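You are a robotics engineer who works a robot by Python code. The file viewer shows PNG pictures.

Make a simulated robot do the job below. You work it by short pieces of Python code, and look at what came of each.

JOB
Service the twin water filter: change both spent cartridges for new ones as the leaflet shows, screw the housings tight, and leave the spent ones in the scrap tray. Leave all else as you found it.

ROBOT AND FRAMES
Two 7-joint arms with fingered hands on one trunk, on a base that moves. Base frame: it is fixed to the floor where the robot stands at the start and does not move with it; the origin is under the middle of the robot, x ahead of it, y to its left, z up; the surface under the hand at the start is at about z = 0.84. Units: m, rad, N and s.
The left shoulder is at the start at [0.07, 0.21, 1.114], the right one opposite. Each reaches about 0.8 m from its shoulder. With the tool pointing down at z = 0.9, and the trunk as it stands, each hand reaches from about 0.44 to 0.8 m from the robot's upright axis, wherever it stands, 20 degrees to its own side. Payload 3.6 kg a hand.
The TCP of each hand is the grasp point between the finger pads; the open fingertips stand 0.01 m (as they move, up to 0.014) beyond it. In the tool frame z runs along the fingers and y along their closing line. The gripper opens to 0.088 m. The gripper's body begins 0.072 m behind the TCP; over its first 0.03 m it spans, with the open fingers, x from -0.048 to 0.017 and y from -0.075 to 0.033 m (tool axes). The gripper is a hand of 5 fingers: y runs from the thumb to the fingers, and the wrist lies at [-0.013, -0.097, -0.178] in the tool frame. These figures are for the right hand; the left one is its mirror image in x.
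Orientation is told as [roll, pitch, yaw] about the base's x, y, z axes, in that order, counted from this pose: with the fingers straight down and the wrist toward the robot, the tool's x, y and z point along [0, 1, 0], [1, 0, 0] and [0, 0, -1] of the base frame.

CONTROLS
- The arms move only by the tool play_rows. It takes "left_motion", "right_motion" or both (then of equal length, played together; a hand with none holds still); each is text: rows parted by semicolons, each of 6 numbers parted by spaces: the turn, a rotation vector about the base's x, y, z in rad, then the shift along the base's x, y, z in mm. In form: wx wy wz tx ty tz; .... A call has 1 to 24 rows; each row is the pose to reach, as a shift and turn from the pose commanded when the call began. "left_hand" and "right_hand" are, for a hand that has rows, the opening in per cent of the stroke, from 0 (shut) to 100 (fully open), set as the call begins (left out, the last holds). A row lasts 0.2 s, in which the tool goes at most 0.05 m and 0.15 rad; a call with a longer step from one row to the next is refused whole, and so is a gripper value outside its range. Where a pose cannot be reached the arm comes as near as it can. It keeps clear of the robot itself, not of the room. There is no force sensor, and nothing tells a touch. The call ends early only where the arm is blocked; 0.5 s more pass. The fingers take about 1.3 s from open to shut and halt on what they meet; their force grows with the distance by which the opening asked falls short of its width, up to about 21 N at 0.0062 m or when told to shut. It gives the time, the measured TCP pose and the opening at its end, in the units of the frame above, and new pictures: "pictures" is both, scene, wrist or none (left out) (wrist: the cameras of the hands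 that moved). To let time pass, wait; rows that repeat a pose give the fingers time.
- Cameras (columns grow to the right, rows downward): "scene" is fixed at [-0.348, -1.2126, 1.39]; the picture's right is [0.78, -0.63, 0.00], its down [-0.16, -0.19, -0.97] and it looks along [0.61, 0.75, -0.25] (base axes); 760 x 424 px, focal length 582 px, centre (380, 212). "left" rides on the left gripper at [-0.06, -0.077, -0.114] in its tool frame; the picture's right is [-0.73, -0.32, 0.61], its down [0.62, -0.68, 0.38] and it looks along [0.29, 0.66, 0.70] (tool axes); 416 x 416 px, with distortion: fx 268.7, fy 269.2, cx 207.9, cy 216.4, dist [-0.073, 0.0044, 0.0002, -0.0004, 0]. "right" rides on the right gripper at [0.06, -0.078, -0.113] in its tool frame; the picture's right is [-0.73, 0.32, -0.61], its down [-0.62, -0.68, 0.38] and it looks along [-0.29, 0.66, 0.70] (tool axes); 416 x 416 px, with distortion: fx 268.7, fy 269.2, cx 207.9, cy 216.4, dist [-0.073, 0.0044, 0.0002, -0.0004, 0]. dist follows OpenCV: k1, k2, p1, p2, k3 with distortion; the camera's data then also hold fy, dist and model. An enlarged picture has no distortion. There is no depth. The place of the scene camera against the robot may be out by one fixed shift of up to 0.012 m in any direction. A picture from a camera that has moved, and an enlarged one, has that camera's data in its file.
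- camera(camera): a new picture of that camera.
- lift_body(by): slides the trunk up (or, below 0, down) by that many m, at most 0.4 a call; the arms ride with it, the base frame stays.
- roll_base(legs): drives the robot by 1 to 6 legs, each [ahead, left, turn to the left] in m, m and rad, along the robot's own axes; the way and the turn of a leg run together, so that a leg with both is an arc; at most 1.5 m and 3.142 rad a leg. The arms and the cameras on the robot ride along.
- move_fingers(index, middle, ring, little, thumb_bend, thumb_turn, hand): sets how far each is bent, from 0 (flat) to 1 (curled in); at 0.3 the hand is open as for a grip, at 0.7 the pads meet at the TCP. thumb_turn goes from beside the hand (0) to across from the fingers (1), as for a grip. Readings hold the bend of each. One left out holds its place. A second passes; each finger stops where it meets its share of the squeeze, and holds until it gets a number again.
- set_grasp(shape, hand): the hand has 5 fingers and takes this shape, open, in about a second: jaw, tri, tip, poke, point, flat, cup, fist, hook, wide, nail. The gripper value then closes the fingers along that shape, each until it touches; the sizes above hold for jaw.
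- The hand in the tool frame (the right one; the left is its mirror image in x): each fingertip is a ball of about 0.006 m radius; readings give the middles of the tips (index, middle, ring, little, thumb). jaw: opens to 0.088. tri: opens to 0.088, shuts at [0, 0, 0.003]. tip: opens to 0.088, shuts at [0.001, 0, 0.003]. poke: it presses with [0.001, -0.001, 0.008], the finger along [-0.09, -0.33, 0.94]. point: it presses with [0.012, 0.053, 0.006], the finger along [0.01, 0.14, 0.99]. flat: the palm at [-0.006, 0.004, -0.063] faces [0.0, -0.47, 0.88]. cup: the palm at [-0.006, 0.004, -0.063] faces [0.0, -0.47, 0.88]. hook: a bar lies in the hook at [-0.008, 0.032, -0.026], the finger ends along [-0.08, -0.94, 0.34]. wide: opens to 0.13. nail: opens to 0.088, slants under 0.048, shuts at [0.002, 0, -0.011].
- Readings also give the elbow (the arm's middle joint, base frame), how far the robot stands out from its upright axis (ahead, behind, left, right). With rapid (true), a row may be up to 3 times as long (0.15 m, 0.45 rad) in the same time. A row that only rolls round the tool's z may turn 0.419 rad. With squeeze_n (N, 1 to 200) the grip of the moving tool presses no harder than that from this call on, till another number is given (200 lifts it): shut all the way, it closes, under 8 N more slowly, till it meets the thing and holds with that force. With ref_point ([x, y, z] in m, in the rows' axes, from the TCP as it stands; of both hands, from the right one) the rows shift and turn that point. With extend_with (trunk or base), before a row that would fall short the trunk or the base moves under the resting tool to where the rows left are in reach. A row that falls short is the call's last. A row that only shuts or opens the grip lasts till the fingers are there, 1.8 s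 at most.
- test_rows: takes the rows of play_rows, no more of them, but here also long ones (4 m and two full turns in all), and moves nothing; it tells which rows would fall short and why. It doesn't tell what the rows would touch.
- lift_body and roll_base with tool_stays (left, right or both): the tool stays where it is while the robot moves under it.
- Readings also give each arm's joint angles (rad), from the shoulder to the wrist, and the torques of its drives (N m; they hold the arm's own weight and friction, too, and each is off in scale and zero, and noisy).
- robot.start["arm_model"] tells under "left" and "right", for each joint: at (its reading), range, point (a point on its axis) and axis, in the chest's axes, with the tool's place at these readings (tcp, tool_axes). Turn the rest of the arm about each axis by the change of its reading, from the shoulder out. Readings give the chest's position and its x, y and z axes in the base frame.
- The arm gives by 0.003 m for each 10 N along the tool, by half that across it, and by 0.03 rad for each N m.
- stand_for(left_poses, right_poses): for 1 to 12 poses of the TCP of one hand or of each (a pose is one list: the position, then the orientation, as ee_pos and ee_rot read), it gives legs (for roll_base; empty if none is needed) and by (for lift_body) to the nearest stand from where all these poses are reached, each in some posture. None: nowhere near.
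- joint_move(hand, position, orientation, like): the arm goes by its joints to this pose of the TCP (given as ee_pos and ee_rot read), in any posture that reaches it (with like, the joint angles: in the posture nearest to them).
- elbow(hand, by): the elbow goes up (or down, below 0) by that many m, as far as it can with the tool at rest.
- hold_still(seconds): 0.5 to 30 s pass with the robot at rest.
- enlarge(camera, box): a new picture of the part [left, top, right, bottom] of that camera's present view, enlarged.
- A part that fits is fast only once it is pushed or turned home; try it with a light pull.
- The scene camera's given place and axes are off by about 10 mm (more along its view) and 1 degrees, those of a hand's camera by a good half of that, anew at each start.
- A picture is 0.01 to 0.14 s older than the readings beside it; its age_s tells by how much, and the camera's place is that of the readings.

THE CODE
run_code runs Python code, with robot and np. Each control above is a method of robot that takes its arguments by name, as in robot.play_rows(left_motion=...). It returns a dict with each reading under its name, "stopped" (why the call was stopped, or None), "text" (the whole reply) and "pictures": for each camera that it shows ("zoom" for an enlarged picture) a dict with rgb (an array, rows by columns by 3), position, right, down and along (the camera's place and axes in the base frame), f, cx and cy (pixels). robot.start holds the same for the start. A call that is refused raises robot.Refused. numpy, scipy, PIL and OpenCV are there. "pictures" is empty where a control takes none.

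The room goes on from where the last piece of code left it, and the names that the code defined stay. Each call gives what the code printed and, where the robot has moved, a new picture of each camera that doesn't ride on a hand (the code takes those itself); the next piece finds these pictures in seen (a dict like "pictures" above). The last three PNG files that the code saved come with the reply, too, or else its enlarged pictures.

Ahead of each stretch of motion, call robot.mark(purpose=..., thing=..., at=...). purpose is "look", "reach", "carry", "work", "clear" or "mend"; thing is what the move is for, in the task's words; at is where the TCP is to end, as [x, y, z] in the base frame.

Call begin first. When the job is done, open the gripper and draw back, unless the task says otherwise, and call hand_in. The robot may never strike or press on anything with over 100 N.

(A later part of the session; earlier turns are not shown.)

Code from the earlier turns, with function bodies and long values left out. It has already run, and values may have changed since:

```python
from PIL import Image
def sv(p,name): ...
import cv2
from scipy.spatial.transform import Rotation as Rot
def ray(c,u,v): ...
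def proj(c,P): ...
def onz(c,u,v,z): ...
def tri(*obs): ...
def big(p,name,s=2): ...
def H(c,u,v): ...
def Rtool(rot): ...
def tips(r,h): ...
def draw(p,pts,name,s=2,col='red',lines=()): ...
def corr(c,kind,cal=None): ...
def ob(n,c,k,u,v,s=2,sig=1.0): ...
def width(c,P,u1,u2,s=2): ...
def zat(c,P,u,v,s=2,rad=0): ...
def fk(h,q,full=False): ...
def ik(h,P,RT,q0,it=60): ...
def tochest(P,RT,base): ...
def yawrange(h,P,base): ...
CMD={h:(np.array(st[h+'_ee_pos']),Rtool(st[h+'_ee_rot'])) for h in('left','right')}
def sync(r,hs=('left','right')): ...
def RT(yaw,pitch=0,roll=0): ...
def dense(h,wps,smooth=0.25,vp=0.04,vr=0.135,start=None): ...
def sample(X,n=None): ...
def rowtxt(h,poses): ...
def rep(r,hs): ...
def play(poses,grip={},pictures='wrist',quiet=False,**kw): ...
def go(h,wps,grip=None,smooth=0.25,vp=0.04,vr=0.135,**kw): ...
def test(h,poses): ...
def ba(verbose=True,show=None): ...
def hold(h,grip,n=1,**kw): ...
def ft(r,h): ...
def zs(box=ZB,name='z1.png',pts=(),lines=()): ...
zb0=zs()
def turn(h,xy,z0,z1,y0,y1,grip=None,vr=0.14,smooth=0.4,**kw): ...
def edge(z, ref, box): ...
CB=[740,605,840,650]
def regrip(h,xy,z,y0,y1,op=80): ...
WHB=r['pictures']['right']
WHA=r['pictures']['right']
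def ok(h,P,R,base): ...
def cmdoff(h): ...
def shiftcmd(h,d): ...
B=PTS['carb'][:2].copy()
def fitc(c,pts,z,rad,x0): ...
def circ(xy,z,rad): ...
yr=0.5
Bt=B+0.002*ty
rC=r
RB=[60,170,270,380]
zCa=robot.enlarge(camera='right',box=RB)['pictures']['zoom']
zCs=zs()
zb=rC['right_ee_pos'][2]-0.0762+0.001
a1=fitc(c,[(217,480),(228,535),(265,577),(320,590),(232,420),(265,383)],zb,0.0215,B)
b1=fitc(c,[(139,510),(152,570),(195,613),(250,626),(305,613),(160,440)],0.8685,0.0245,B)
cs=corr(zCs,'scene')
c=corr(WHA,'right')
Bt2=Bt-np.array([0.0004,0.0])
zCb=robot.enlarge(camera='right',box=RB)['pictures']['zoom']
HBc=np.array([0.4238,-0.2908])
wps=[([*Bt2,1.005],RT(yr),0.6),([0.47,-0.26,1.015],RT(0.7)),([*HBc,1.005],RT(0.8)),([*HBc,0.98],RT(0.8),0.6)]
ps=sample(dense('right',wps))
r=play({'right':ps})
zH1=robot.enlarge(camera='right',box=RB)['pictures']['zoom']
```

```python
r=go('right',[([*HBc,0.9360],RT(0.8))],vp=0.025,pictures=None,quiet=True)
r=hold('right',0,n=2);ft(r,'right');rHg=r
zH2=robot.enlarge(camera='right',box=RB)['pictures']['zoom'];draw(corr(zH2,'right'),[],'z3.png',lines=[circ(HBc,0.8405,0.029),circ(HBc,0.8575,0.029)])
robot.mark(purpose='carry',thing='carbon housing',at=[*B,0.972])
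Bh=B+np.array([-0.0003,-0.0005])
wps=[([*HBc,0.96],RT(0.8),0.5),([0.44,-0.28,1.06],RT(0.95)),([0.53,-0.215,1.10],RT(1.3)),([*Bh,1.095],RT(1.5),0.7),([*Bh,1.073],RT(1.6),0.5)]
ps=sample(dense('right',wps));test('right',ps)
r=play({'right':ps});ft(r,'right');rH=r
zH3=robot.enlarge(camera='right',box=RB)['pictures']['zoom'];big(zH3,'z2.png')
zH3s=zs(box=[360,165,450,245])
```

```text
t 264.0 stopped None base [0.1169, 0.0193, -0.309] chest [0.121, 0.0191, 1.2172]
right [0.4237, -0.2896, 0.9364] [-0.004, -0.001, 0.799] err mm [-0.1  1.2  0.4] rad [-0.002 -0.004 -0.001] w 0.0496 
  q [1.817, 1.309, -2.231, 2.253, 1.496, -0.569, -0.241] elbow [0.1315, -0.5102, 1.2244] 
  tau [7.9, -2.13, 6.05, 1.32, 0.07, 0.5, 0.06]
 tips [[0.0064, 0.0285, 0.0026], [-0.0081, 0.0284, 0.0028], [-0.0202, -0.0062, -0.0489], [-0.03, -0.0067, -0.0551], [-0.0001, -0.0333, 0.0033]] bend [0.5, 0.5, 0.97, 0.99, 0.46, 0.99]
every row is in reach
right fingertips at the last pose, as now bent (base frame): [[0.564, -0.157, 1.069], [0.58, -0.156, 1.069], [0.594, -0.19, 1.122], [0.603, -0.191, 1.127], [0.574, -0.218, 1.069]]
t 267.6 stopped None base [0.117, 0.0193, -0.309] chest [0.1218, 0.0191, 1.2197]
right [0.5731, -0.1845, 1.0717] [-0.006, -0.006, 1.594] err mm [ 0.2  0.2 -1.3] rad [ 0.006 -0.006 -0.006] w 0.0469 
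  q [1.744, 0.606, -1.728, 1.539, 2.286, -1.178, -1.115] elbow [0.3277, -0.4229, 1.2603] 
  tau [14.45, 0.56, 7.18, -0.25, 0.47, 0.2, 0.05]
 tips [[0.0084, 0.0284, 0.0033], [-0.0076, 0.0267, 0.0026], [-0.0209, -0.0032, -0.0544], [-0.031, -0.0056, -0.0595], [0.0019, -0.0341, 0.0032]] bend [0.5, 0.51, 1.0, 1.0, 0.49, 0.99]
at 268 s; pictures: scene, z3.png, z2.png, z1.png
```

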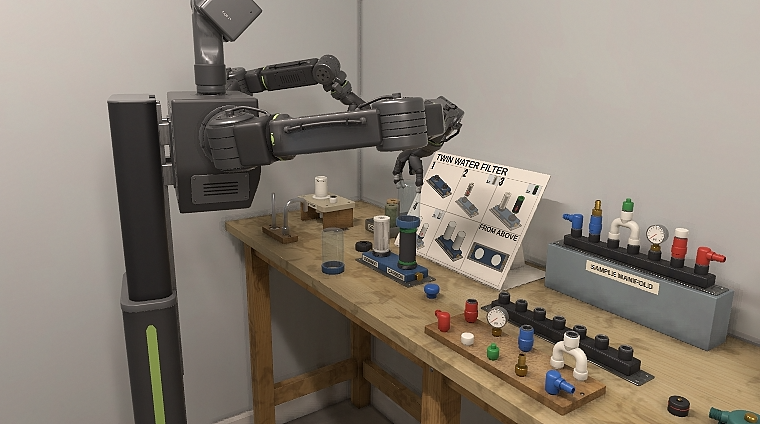

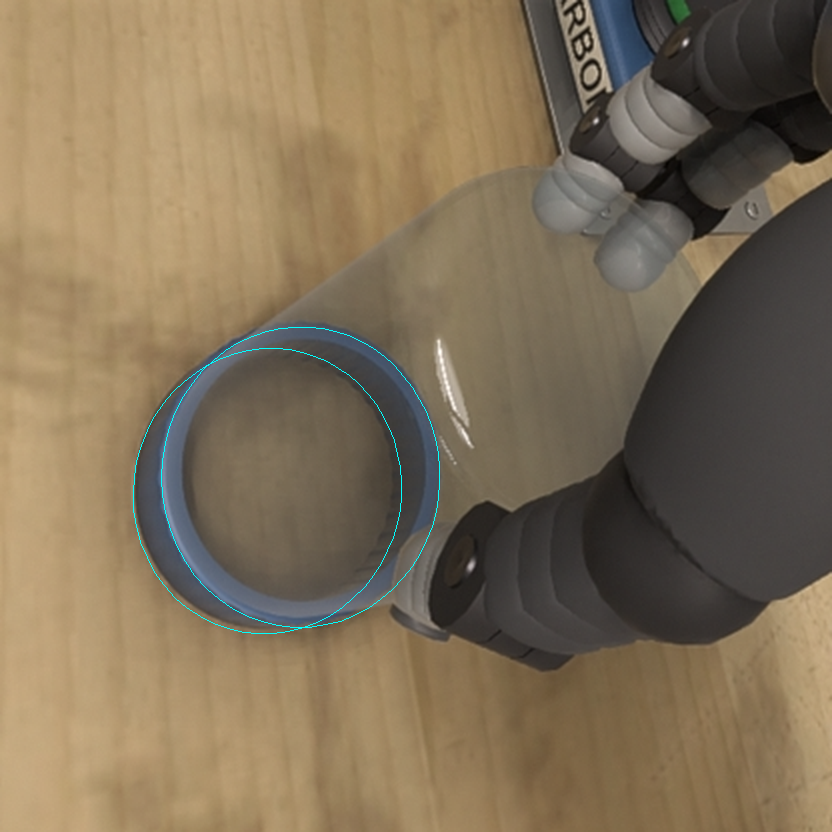

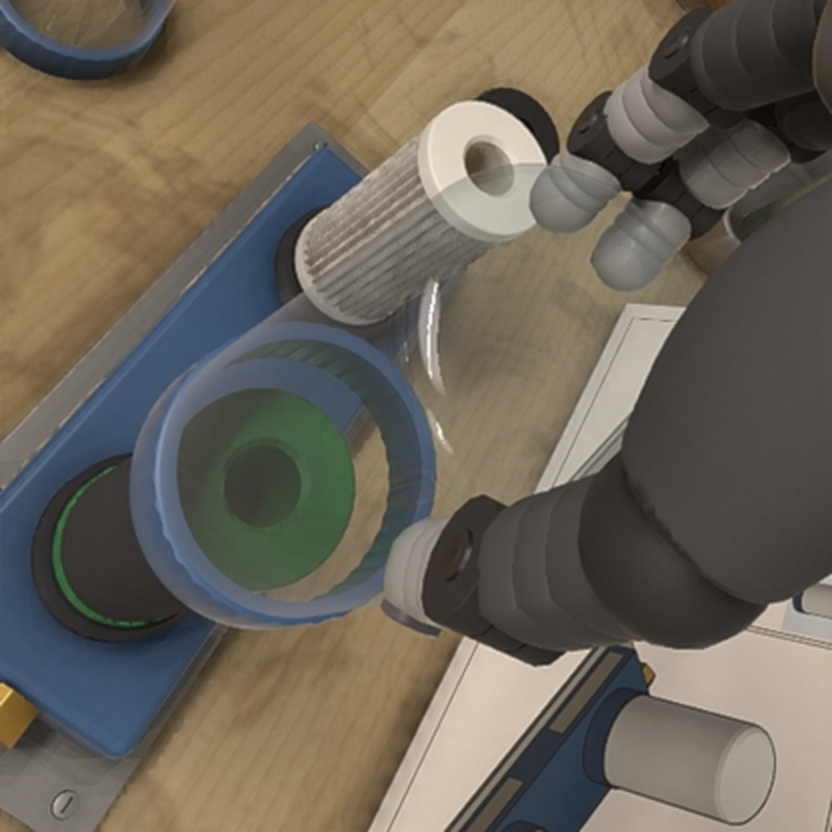

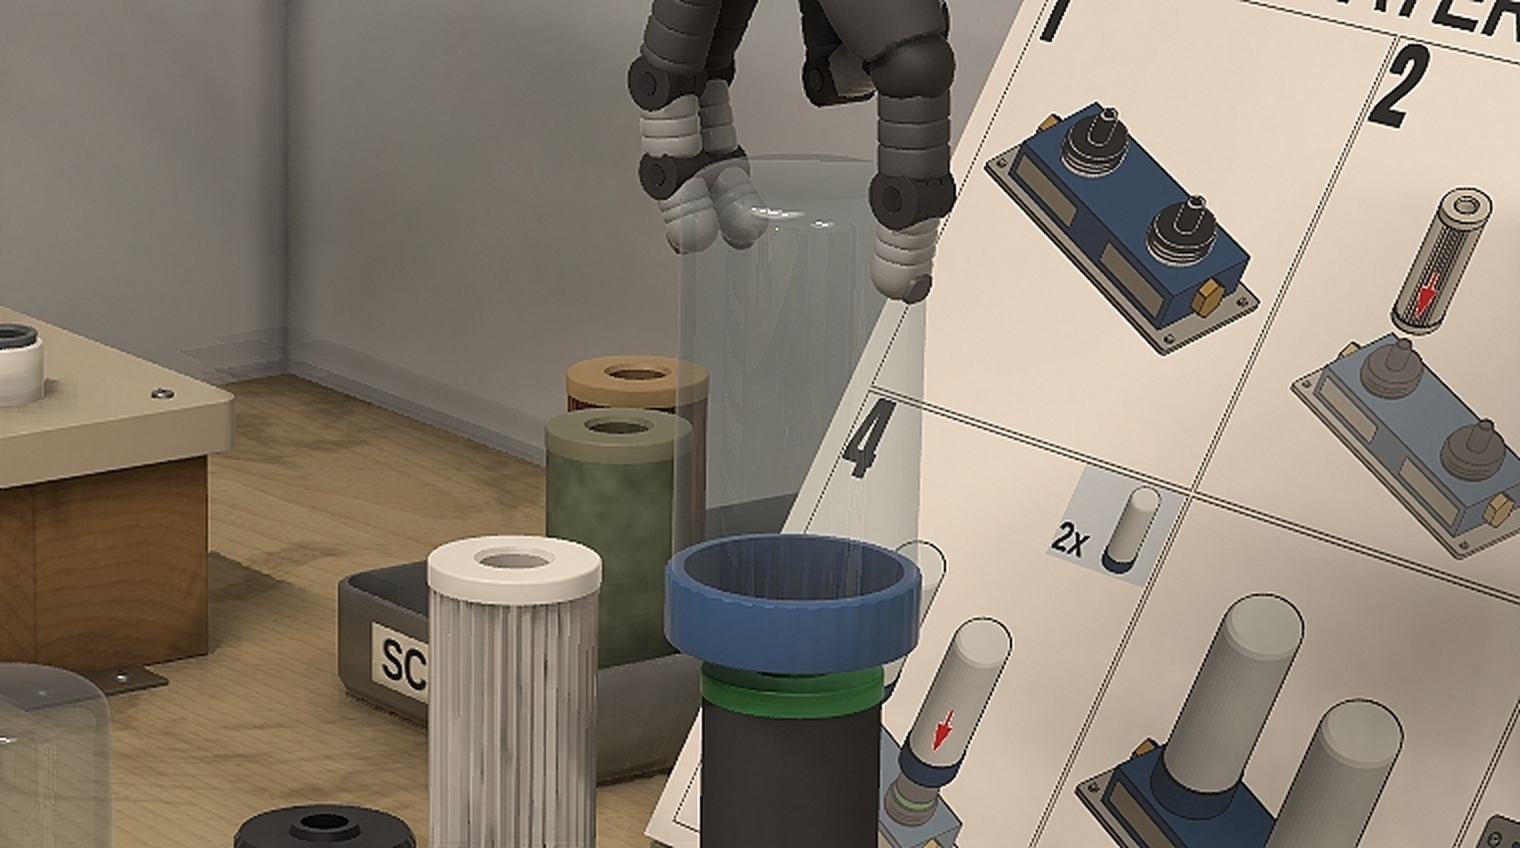

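```python
c=corr(zH3,'right');zb=rH['right_ee_pos'][2]-0.0959
a1=fitc(c,[(131,490),(150,410),(160,580),(255,629),(205,612)],zb,0.029,B);a2=fitc(c,[(157,480),(300,321),(436,470),(300,620)],zb+0.017,0.029,B)
print(a1,a2,'cart top',onz(c,262/2,484/2,0.9683),B)
draw(c,[],'z2.png',lines=[circ(a1[0],zb,0.029),circ(a2[0],zb+.017,0.029),circ(B,0.9683,0.0215)])
def rowtxt(h,poses):
    p0,R0_=CMD[h];out=[];prev=np.zeros(3)
    for p,R in poses:
        v=Rot.from_matrix(R@R0_.T).as_rotvec();n=np.linalg.norm(v)
        if n>1:
            alt=v*(1-2*np.pi/n)
            if np.linalg.norm(alt-prev)<np.linalg.norm(v-prev): v=alt
        prev=v;out.append(' '.join('%.4f'%a for a in v)+' '+' '.join('%.2f'%a for a in (p-p0)*1000))
    return '; '.join(out)
test('right',[(np.array([*B,1.0]),RT(1.9))]+[(np.array([*B,.97]),RT(y)) for y in (2.0,2.1,2.2,2.3,2.4)])
test('right',[(np.array([*B,.97]),RT(y)) for y in (2.1,1.5,1,.5,0,-.5,-1,-1.2,-1.3,-1.4,-1.5,-1.6,-1.7,-1.8)])
```

```text
(array([ 0.57173247, -0.18471934]), np.float64(0.00037292443943419754)) (array([ 0.57169879, -0.18469921]), np.float64(0.000200492727098385)) cart top [ 0.57204117 -0.18452227  0.9683    ] [ 0.5731691  -0.18421155]
every row is in reach
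right fingertips at the last pose, as now bent (base frame): [[0.547, -0.171, 0.966], [0.558, -0.16, 0.966], [0.59, -0.171, 1.024], [0.598, -0.164, 1.028], [0.597, -0.208, 0.966]]
every row is in reach
right fingertips at the last pose, as now bent (base frame): [[0.575, -0.213, 0.966], [0.56, -0.208, 0.966], [0.554, -0.175, 1.024], [0.544, -0.172, 1.028], [0.583, -0.151, 0.966]]
at 268 s; pictures: scene, z2.png
```

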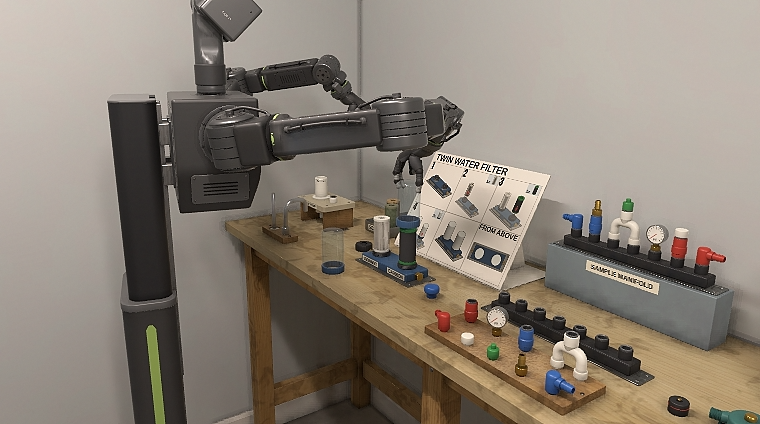

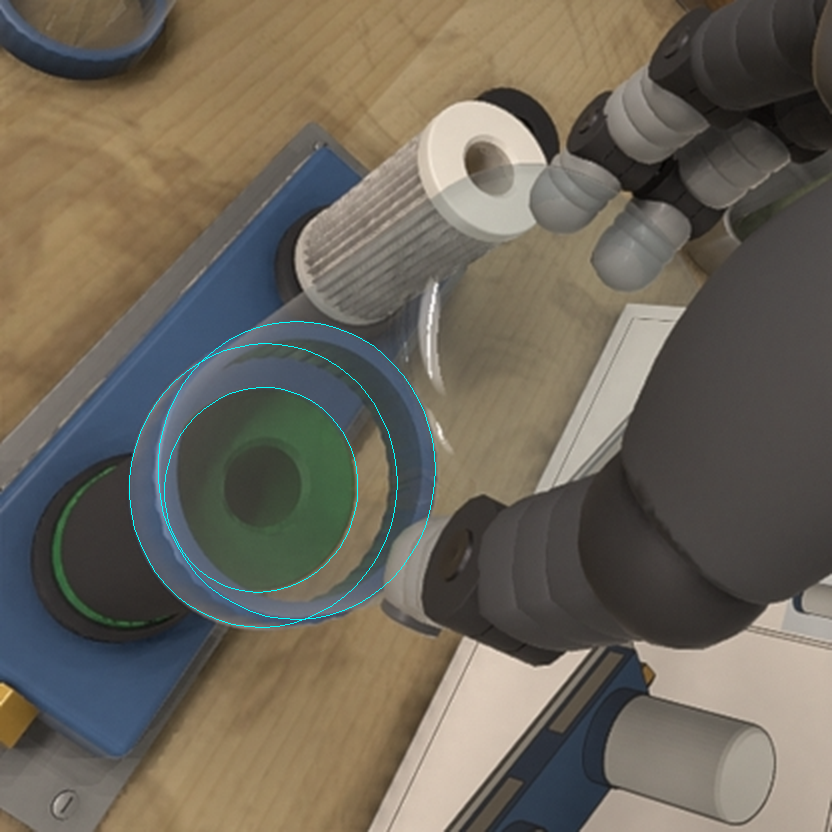

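```python
Bh=Bh+np.array([0.0003,0.0002])
r=go('right',[([*Bh,1.055],RT(1.65),0.3),([*Bh,0.992],RT(2.2),0.7),([*Bh,0.9725],RT(2.2),0.15)],smooth=0.15);ft(r,'right')
zD0=zs();print(edge(zD0,zb0,CB))
big(robot.enlarge(camera='right',box=RB)['pictures']['zoom'],'z2.png')
```

```text
t 270.5 stopped None base [0.1169, 0.0194, -0.309] chest [0.1224, 0.0212, 1.2201]
right [0.5723, -0.1821, 0.9716] [-0.001, -0.002, 2.199] err mm [-0.9  2.4 -0.9] rad [ 0.002  0.    -0.001] w 0.0447 
  q [1.651, 0.36, -1.953, 1.23, 2.423, -1.388, -1.843] elbow [0.3778, -0.3676, 1.2329] 
  tau [16.06, 2.16, 5.76, -1.32, 0.01, -0.33, 0.04]
 tips [[0.0078, 0.0292, 0.003], [-0.0073, 0.0291, 0.0035], [-0.0209, -0.0032, -0.0544], [-0.031, -0.0056, -0.0595], [-0.0006, -0.033, 0.0032]] bend [0.49, 0.49, 1.0, 1.0, 0.49, 1.0]
(np.float64(8.72), 48.3)
at 271 s; pictures: scene, z1.png, z2.png
```

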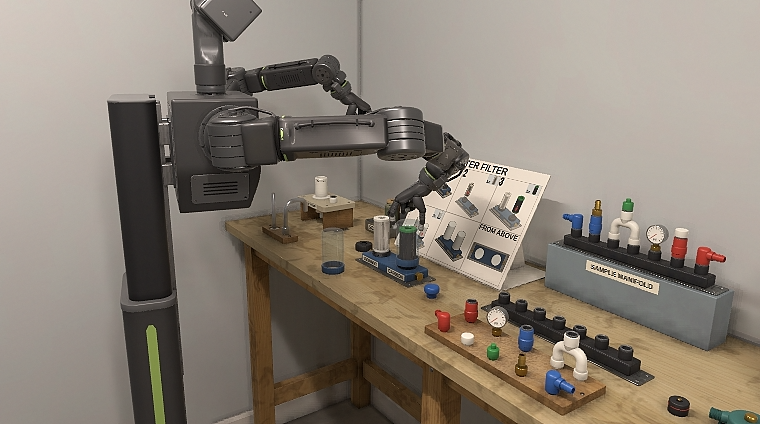

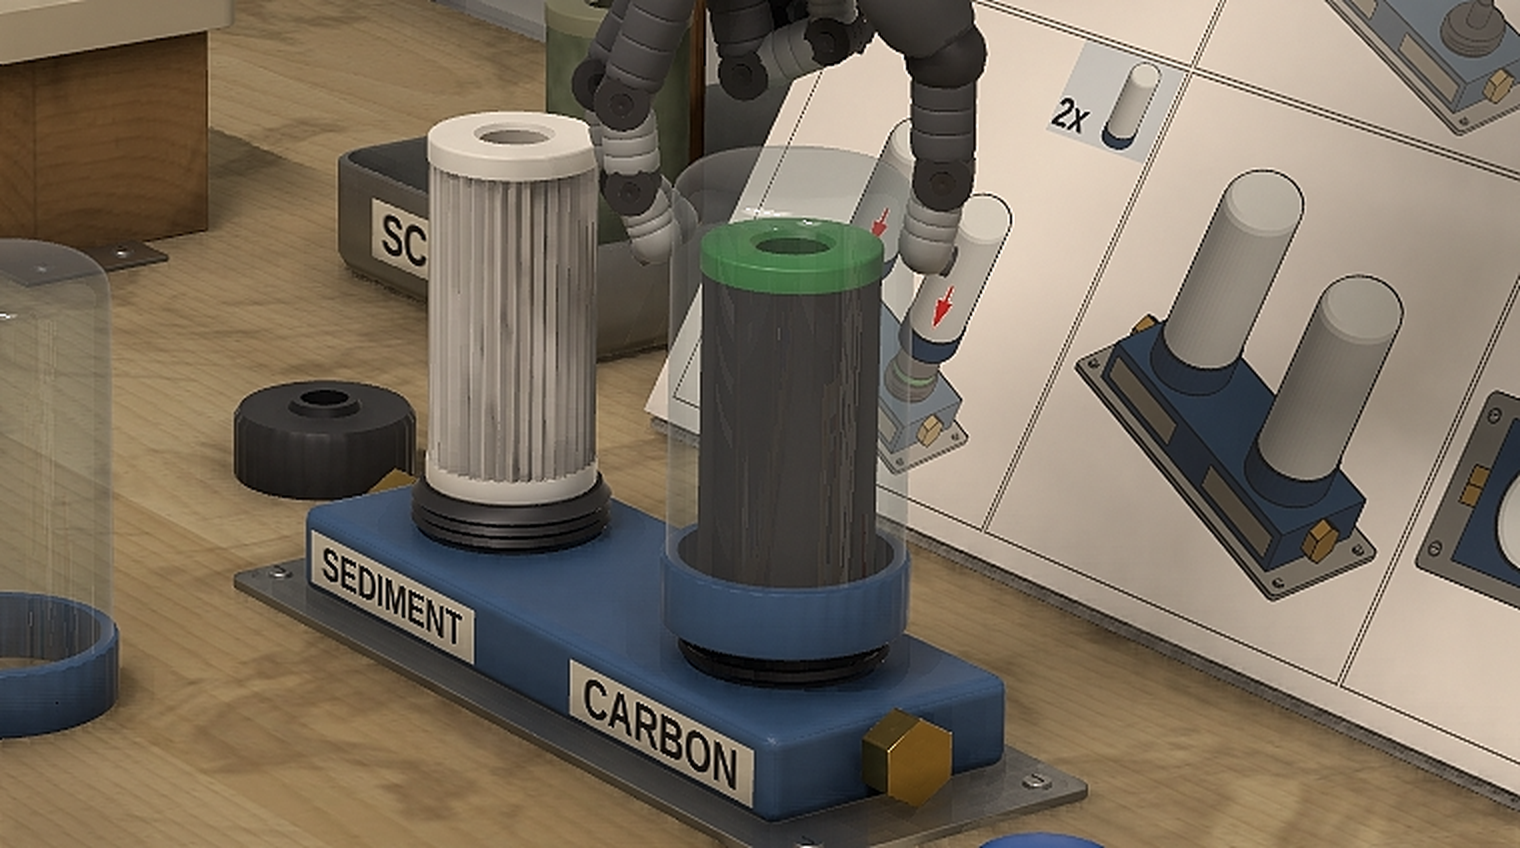

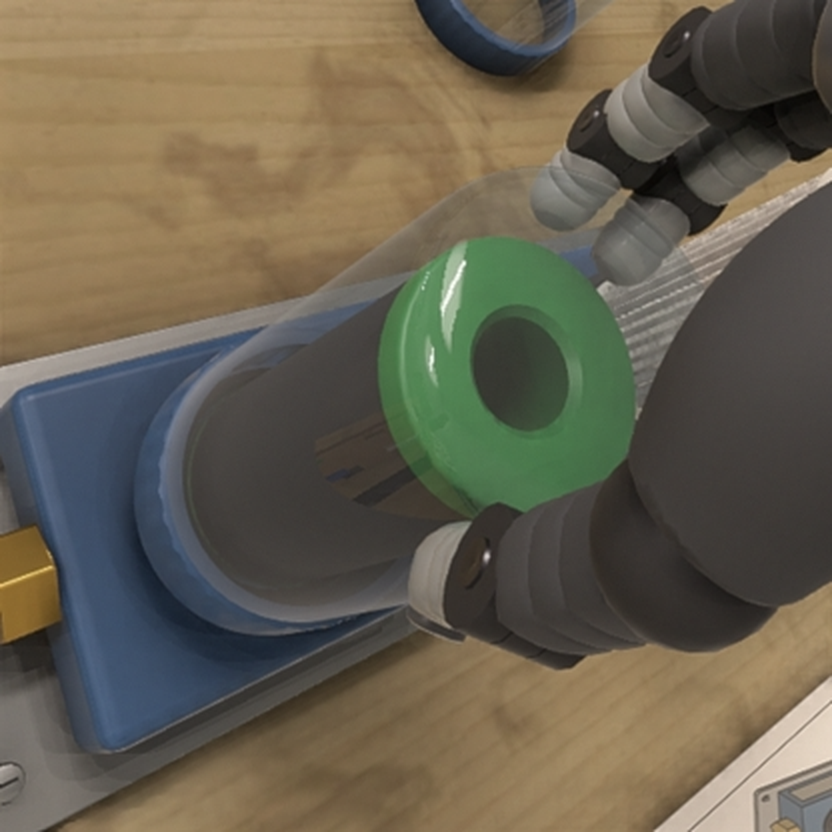

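```python
robot.mark(purpose='work',thing='carbon housing (screw on)',at=[*B,0.962])
Bh=np.array([0.5733,-0.1850])
r=turn('right',Bh,0.9720,0.9697,2.2,-1.6,smooth=0.3);ft(r,'right')
zD1=zs();print(edge(zD1,zb0,CB),edge(zD1,zD0,[740,570,840,615]))
```

```text
t 277.2 stopped None base [0.1169, 0.0193, -0.309] chest [0.1201, 0.0202, 1.2174]
right [0.5714, -0.1863, 0.9696] [-0.005, -0.004, -1.596] err mm [-1.9 -1.3 -0.1] rad [-0.004  0.005  0.004] w 0.0449 
  q [2.009, -0.038, -2.353, 1.6, 1.782, -1.415, 2.686] elbow [0.4037, -0.2577, 1.3296] 
  tau [13.76, 1.04, 4.68, -2.79, -0.42, 0.41, 0.18]
 tips [[0.0062, 0.0285, 0.0033], [-0.007, 0.0285, 0.0034], [-0.0209, -0.0032, -0.0544], [-0.031, -0.0056, -0.0595], [0.0006, -0.033, 0.0031]] bend [0.49, 0.5, 1.0, 1.0, 0.5, 1.0]
(np.float64(7.0), 54.3) (np.float64(-1.84), 3.6)
at 277 s; pictures: scene, z1.png
```

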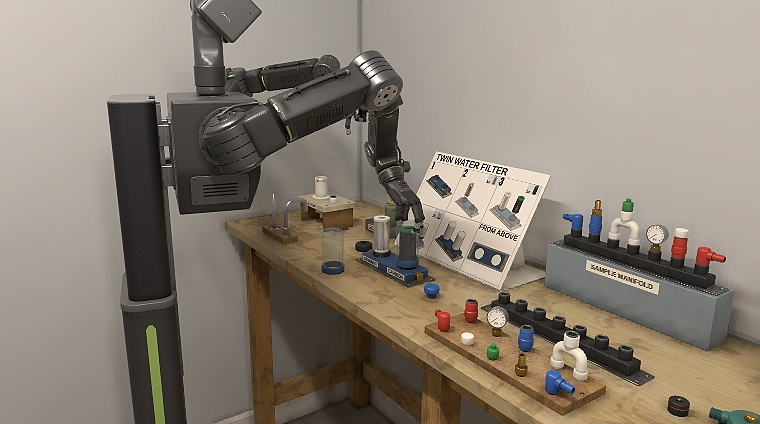

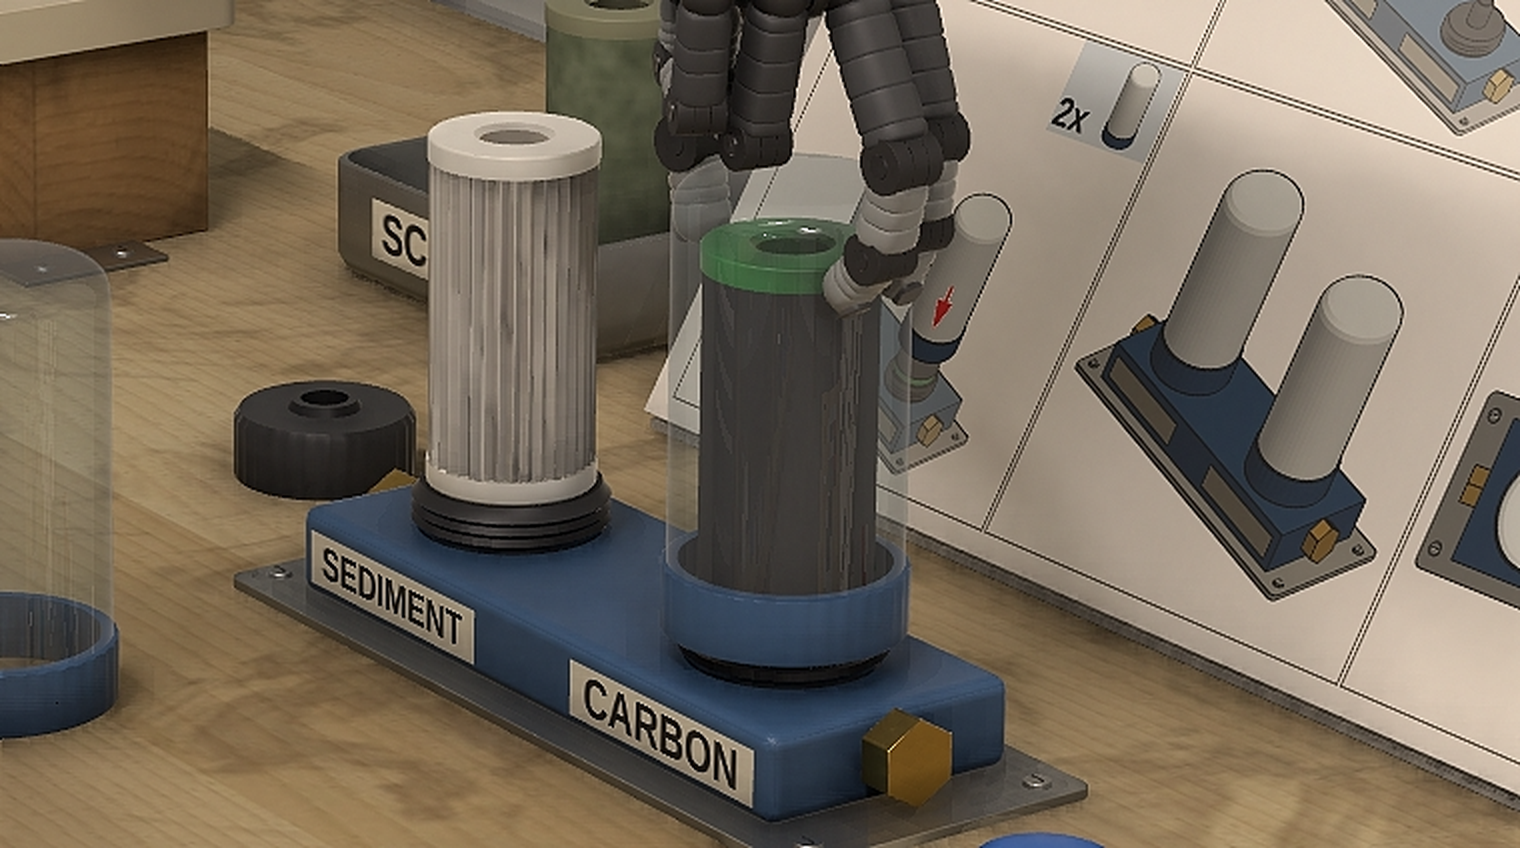

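```python
PB=[740,570,840,615]
def edge(z,ref,box,rng=(-45,45)):
    l,t,r_,b=[int(a/2) for a in box]
    f=lambda p:cv2.GaussianBlur(np.asarray(p['rgb']).astype(np.float32),(0,0),0.8)
    a=f(ref)[t:b,l:r_];I=f(z);best=[]
    for dy in np.arange(rng[0],rng[1],0.125):
        M=np.float32([[1,0,-l],[0,1,-(t+dy)]]);w=cv2.warpAffine(I,M,(r_-l,b-t))
        best.append((np.mean((w-a)**2),dy))
    e,dy=min(best);return round(float(-dy/z['f']*1.44*1000/0.95),2),round(float(e),1)
prev=-1.84
for k in range(1,4):
    z0=0.9715-0.0018*k
    r=regrip('right',Bh,z0,-1.6,2.2)
    if r['stopped']:break
    r=turn('right',Bh,z0,z0-0.002,2.2,-1.6,smooth=0.3,quiet=True)
    if r['stopped']:break
    zD=zs();e=edge(zD,zD0,PB,(-5,25));print(k+1,r['time'],e,edge(zD,zb0,CB,(-25,5)),r['right_ee_pos'],r['right_ee_rot'],r['right_grip_width'])
    d=prev-e[0];prev=e[0]
    if d<1.3 or d>2.4:break
rep(r,['right']);ft(r,'right')
```

```text
2 290.8 (-3.62, 3.5) (5.16, 52.0) [0.5737, -0.184, 0.9666] [-0.006, -0.003, -1.601] 0.044
3 303.7 (-5.46, 6.0) (3.25, 55.7) [0.5741, -0.1843, 0.9649] [-0.003, -0.005, -1.6] 0.0437
4 317.3 (-7.18, 11.6) (1.41, 49.2) [0.5728, -0.1828, 0.9631] [-0.004, -0.001, -1.597] 0.0439
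t 317.3 stopped None base [0.117, 0.0193, -0.309] chest [0.1221, 0.0217, 1.2285]
right [0.5728, -0.1828, 0.9631] [-0.004, -0.001, -1.597] err mm [-0.5  2.2 -1. ] rad [-0.001  0.004  0.003] w 0.0439 
  q [1.963, -0.04, -2.354, 1.588, 1.747, -1.408, 2.71] elbow [0.4099, -0.2603, 1.3263] 
  tau [13.64, 1.58, 3.59, -1.49, 0.16, -0.69, 0.04]
 tips [[0.0062, 0.0306, 0.002], [-0.0081, 0.0305, 0.0042], [-0.0208, -0.0039, -0.0552], [-0.0311, -0.0035, -0.0588], [-0.0008, -0.0312, 0.0025]] bend [0.47, 0.48, 1.0, 1.0, 0.53, 1.0]
at 317 s; pictures: scene, z1.png
```

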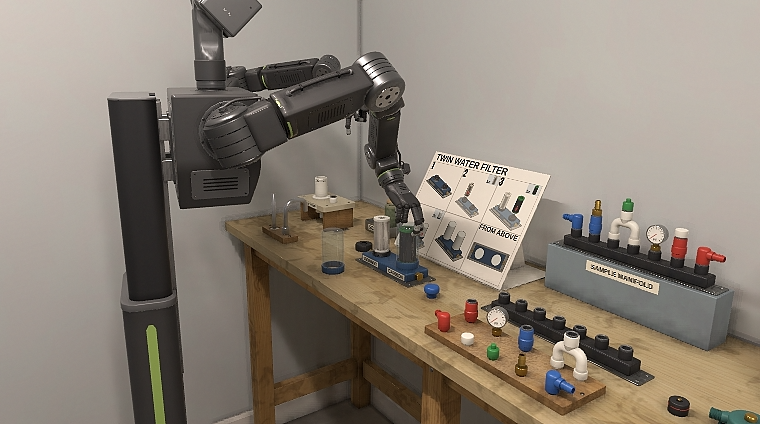

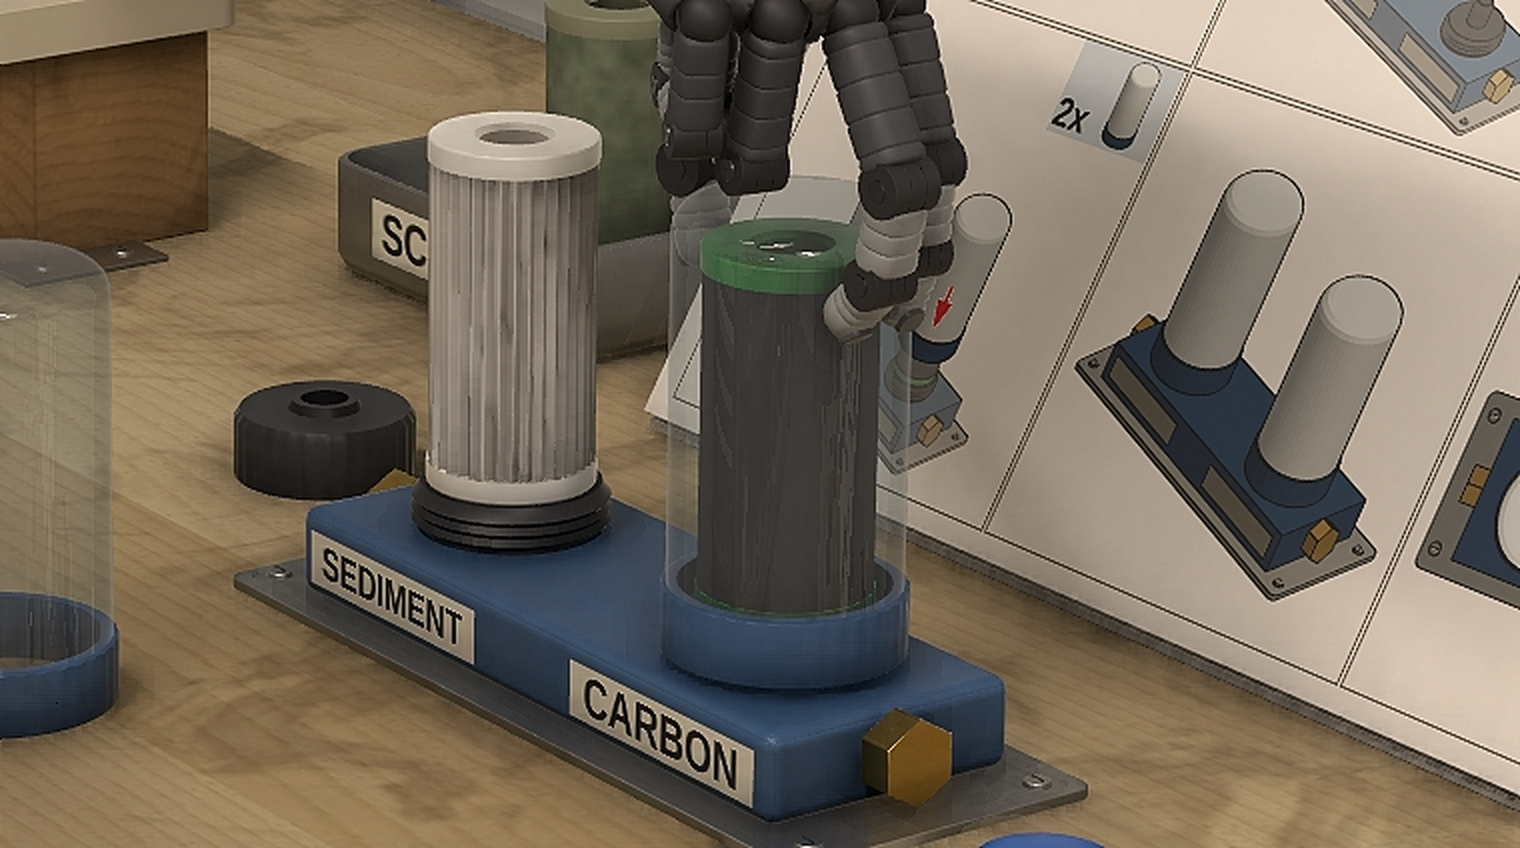

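```python
def collar(name=None,box=[385,258,430,283]):
    z=robot.enlarge(camera='scene',box=box)['pictures']['zoom']
    if name: big(z,name)
    return z
r=regrip('right',Bh,0.9640,-1.6,2.35)
r=turn('right',Bh,0.9640,0.9622,2.35,-1.15,smooth=0.3);ft(r,'right')
zD=zs();print(edge(zD,zD0,PB,(-5,25)),edge(zD,zb0,CB,(-25,5)))
K=[collar()];Wk=[robot.enlarge(camera='right',box=[80,230,190,340])['pictures']['zoom']]
for y in (-1.4,-1.65):
    r=go('right',[([*Bh,0.962],RT(y))],vr=0.08,smooth=0.1);ft(r,'right')
    zD=zs();print(edge(zD,zD0,PB,(-5,25)),edge(zD,zb0,CB,(-25,5)))
    K.append(collar());Wk.append(robot.enlarge(camera='right',box=[80,230,190,340])['pictures']['zoom'])
Image.fromarray(np.vstack([k['rgb'][80:330] for k in K])).resize((1520,1500),Image.LANCZOS).save('z2.png')
Image.fromarray(np.hstack([k['rgb'] for k in Wk])).save('z3.png')
```

```text
t 330.3 stopped None base [0.117, 0.0194, -0.309] chest [0.1218, 0.0215, 1.23]
right [0.5738, -0.1834, 0.9623] [0.0, -0.008, -1.143] err mm [0.5 1.6 0.1] rad [-0.007 -0.003  0.007] w 0.0437 
  q [1.916, 0.113, -2.258, 1.796, 1.356, -1.386, 2.517] elbow [0.4, -0.3046, 1.3187] 
  tau [14.57, 2.13, 3.86, -2.22, -0.24, -0.97, 0.29]
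 tips [[0.0084, 0.0309, 0.0039], [-0.0067, 0.0313, 0.0033], [-0.0207, -0.0037, -0.0551], [-0.0311, -0.0044, -0.0584], [-0.0023, -0.0313, 0.0027]] bend [0.47, 0.47, 1.0, 1.0, 0.53, 1.0]
(-8.78, 29.3) (-0.12, 41.8)
t 331.6 stopped None base [0.1169, 0.0193, -0.309] chest [0.1217, 0.0215, 1.2304]
right [0.5742, -0.1837, 0.9618] [-0.004, -0.007, -1.388] err mm [ 0.9  1.3 -0.2] rad [-0.008  0.003  0.012] w 0.0434 
  q [1.953, 0.009, -2.328, 1.679, 1.578, -1.377, 2.632] elbow [0.4043, -0.2731, 1.3286] 
  tau [12.83, 2.56, 3.11, -2.29, -0.13, -0.92, 0.36]
 tips [[0.0074, 0.0312, 0.004], [-0.0079, 0.0307, 0.0037], [-0.0207, -0.0037, -0.0551], [-0.0311, -0.0044, -0.0584], [-0.0006, -0.0306, 0.0017]] bend [0.47, 0.47, 1.0, 1.0, 0.56, 1.0]
(-8.9, 31.8) (-0.18, 41.0)
t 332.8 stopped None base [0.117, 0.0193, -0.309] chest [0.1223, 0.0214, 1.2296]
right [0.5744, -0.1825, 0.9608] [-0.001, -0.007, -1.615] err mm [ 1.1  2.5 -1.2] rad [-0.007  0.001  0.035] w 0.0422 
  q [1.962, -0.059, -2.372, 1.571, 1.766, -1.398, 2.721] elbow [0.4108, -0.253, 1.3277] 
  tau [14.03, 2.95, 2.79, -2.34, 0.7, -0.89, 0.85]
 tips [[0.0084, 0.0303, 0.0032], [-0.006, 0.032, 0.0042], [-0.0207, -0.0037, -0.0551], [-0.0311, -0.0044, -0.0584], [-0.0071, -0.0308, 0.0021]] bend [0.48, 0.47, 1.0, 1.0, 0.58, 1.0]
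(-8.96, 32.5) (-0.25, 42.6)
at 333 s; pictures: scene, z1.png, z2.png, z3.png
```

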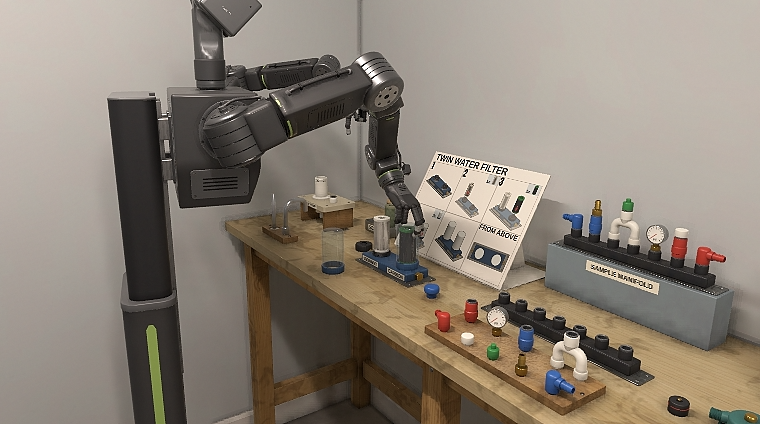

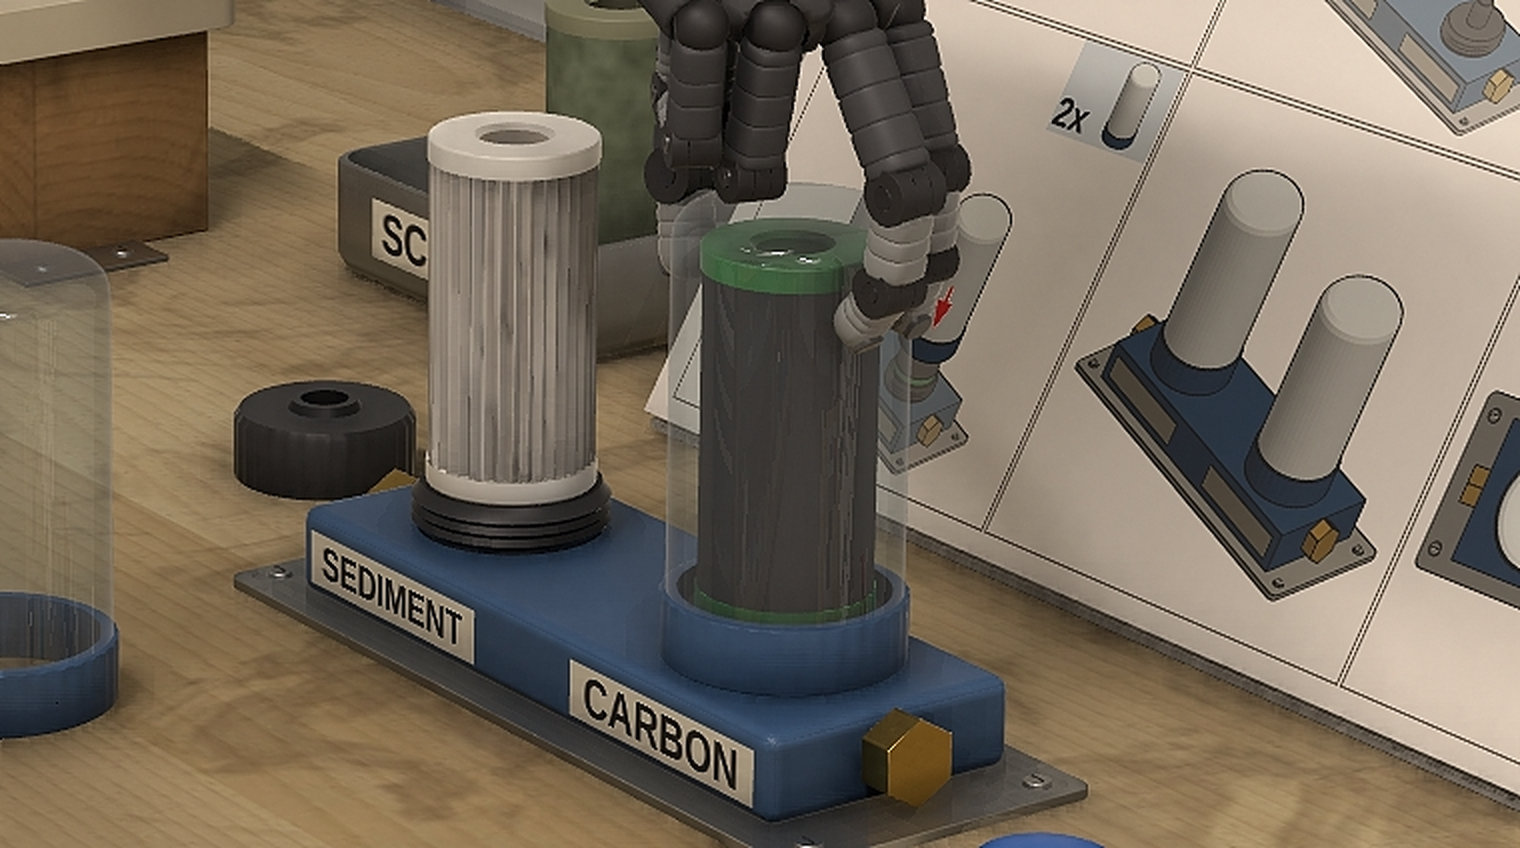

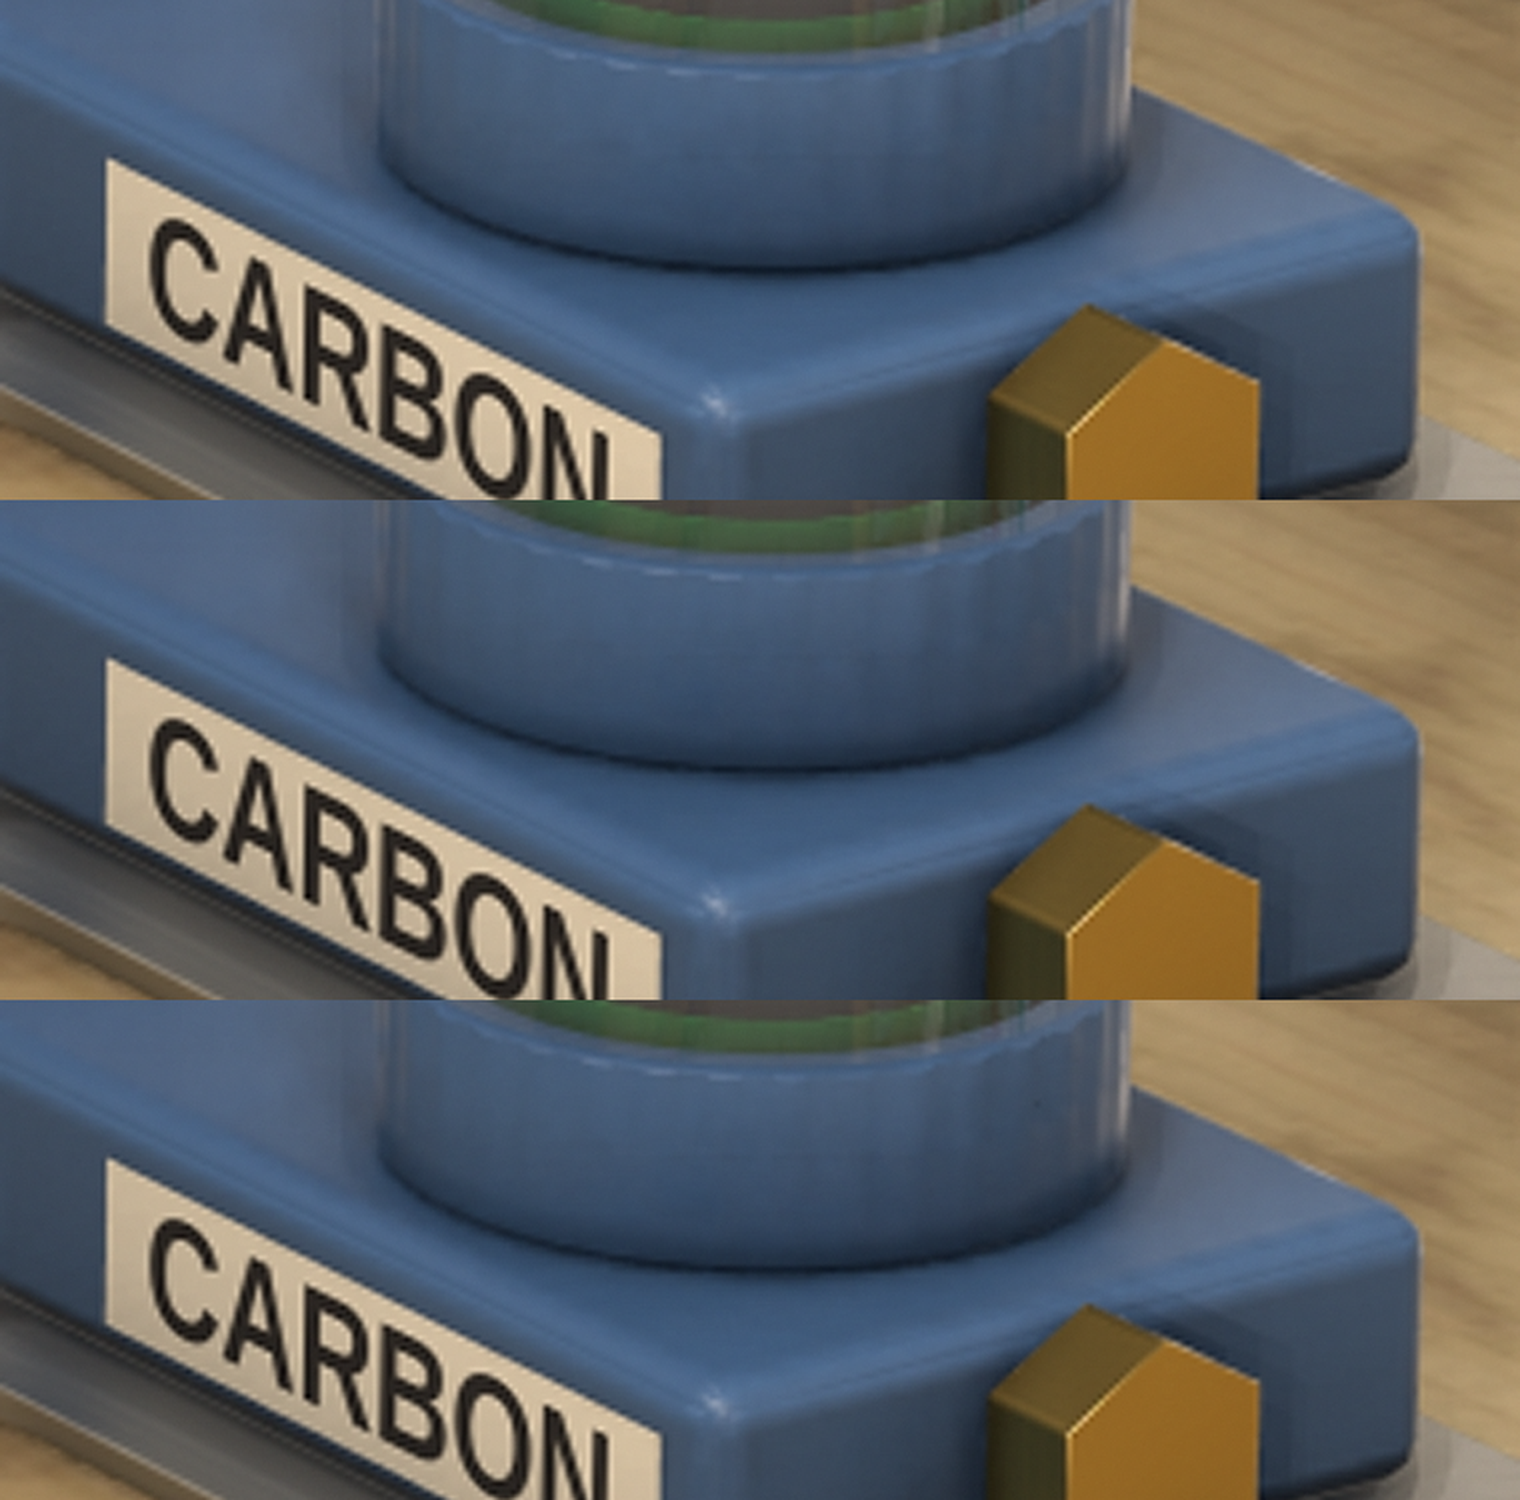

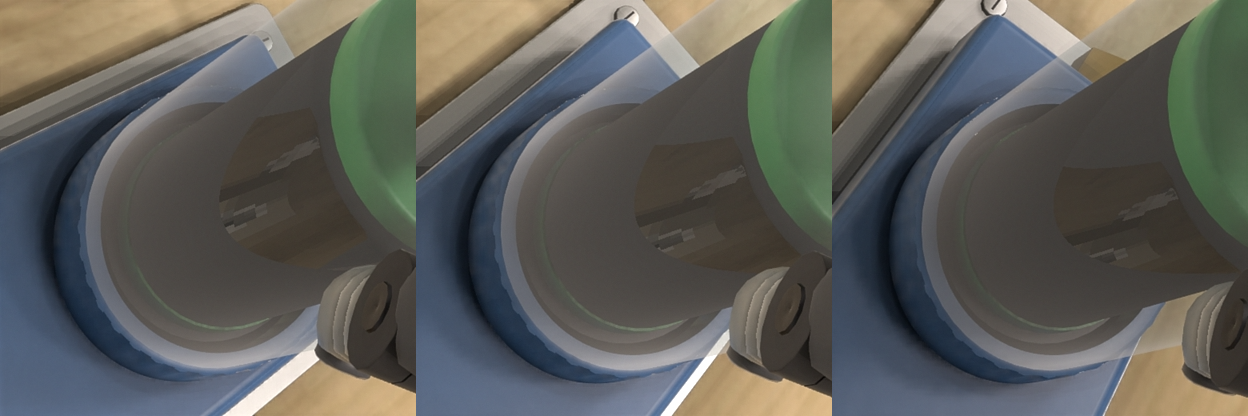

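```python
robot.mark(purpose='clear',thing='carbon housing',at=[*B,1.01])
r=hold('right',84,n=2,pictures=None,quiet=True)
HAc=np.array([0.4477,-0.0367])
robot.mark(purpose='reach',thing='sediment housing',at=[*HAc,0.936])
wps=[([*Bh,1.01],RT(-1.45),0.7),([0.51,-0.12,1.025],RT(-0.4)),([*HAc,1.01],RT(0.6)),([*HAc,0.98],RT(0.8),0.8)]
ps=sample(dense('right',wps));test('right',ps[:23]+[(np.array([*HAc,0.935]),RT(0.8))])
r=play({'right':ps})
zH4=robot.enlarge(camera='right',box=RB)['pictures']['zoom'];draw(corr(zH4,'right'),[],'z2.png',lines=[circ(HAc,0.8405,0.029),circ(HAc,0.8575,0.029)])
Kf=collar();Image.fromarray(np.vstack([k['rgb'][80:230] for k in (K[2],Kf)])).resize((1520,600),Image.LANCZOS).save('z3.png')
z=zs(box=[310,200,436,290],lines=[circ(HAc,0.8405,0.029)])
```

```text
every row is in reach
right fingertips at the last pose, as now bent (base frame): [[0.473, -0.001, 0.93], [0.483, -0.01, 0.93], [0.459, -0.055, 0.981], [0.464, -0.062, 0.986], [0.417, -0.068, 0.932]]
t 339.4 stopped None base [0.1169, 0.0193, -0.309] chest [0.121, 0.0203, 1.2312]
right [0.4482, -0.0376, 0.9795] [0.0, 0.002, 0.796] err mm [ 0.5 -0.9 -0.5] rad [-0.001  0.001 -0.004] w 0.0741 
  q [2.032, 0.25, -2.267, 2.34, 0.611, -0.604, 1.552] elbow [0.3711, -0.3378, 1.3498] 
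  tau [10.27, 1.63, 4.74, -0.3, -0.29, 0.11, -0.04]
at 339 s; pictures: scene, z2.png, z3.png, z1.png
```

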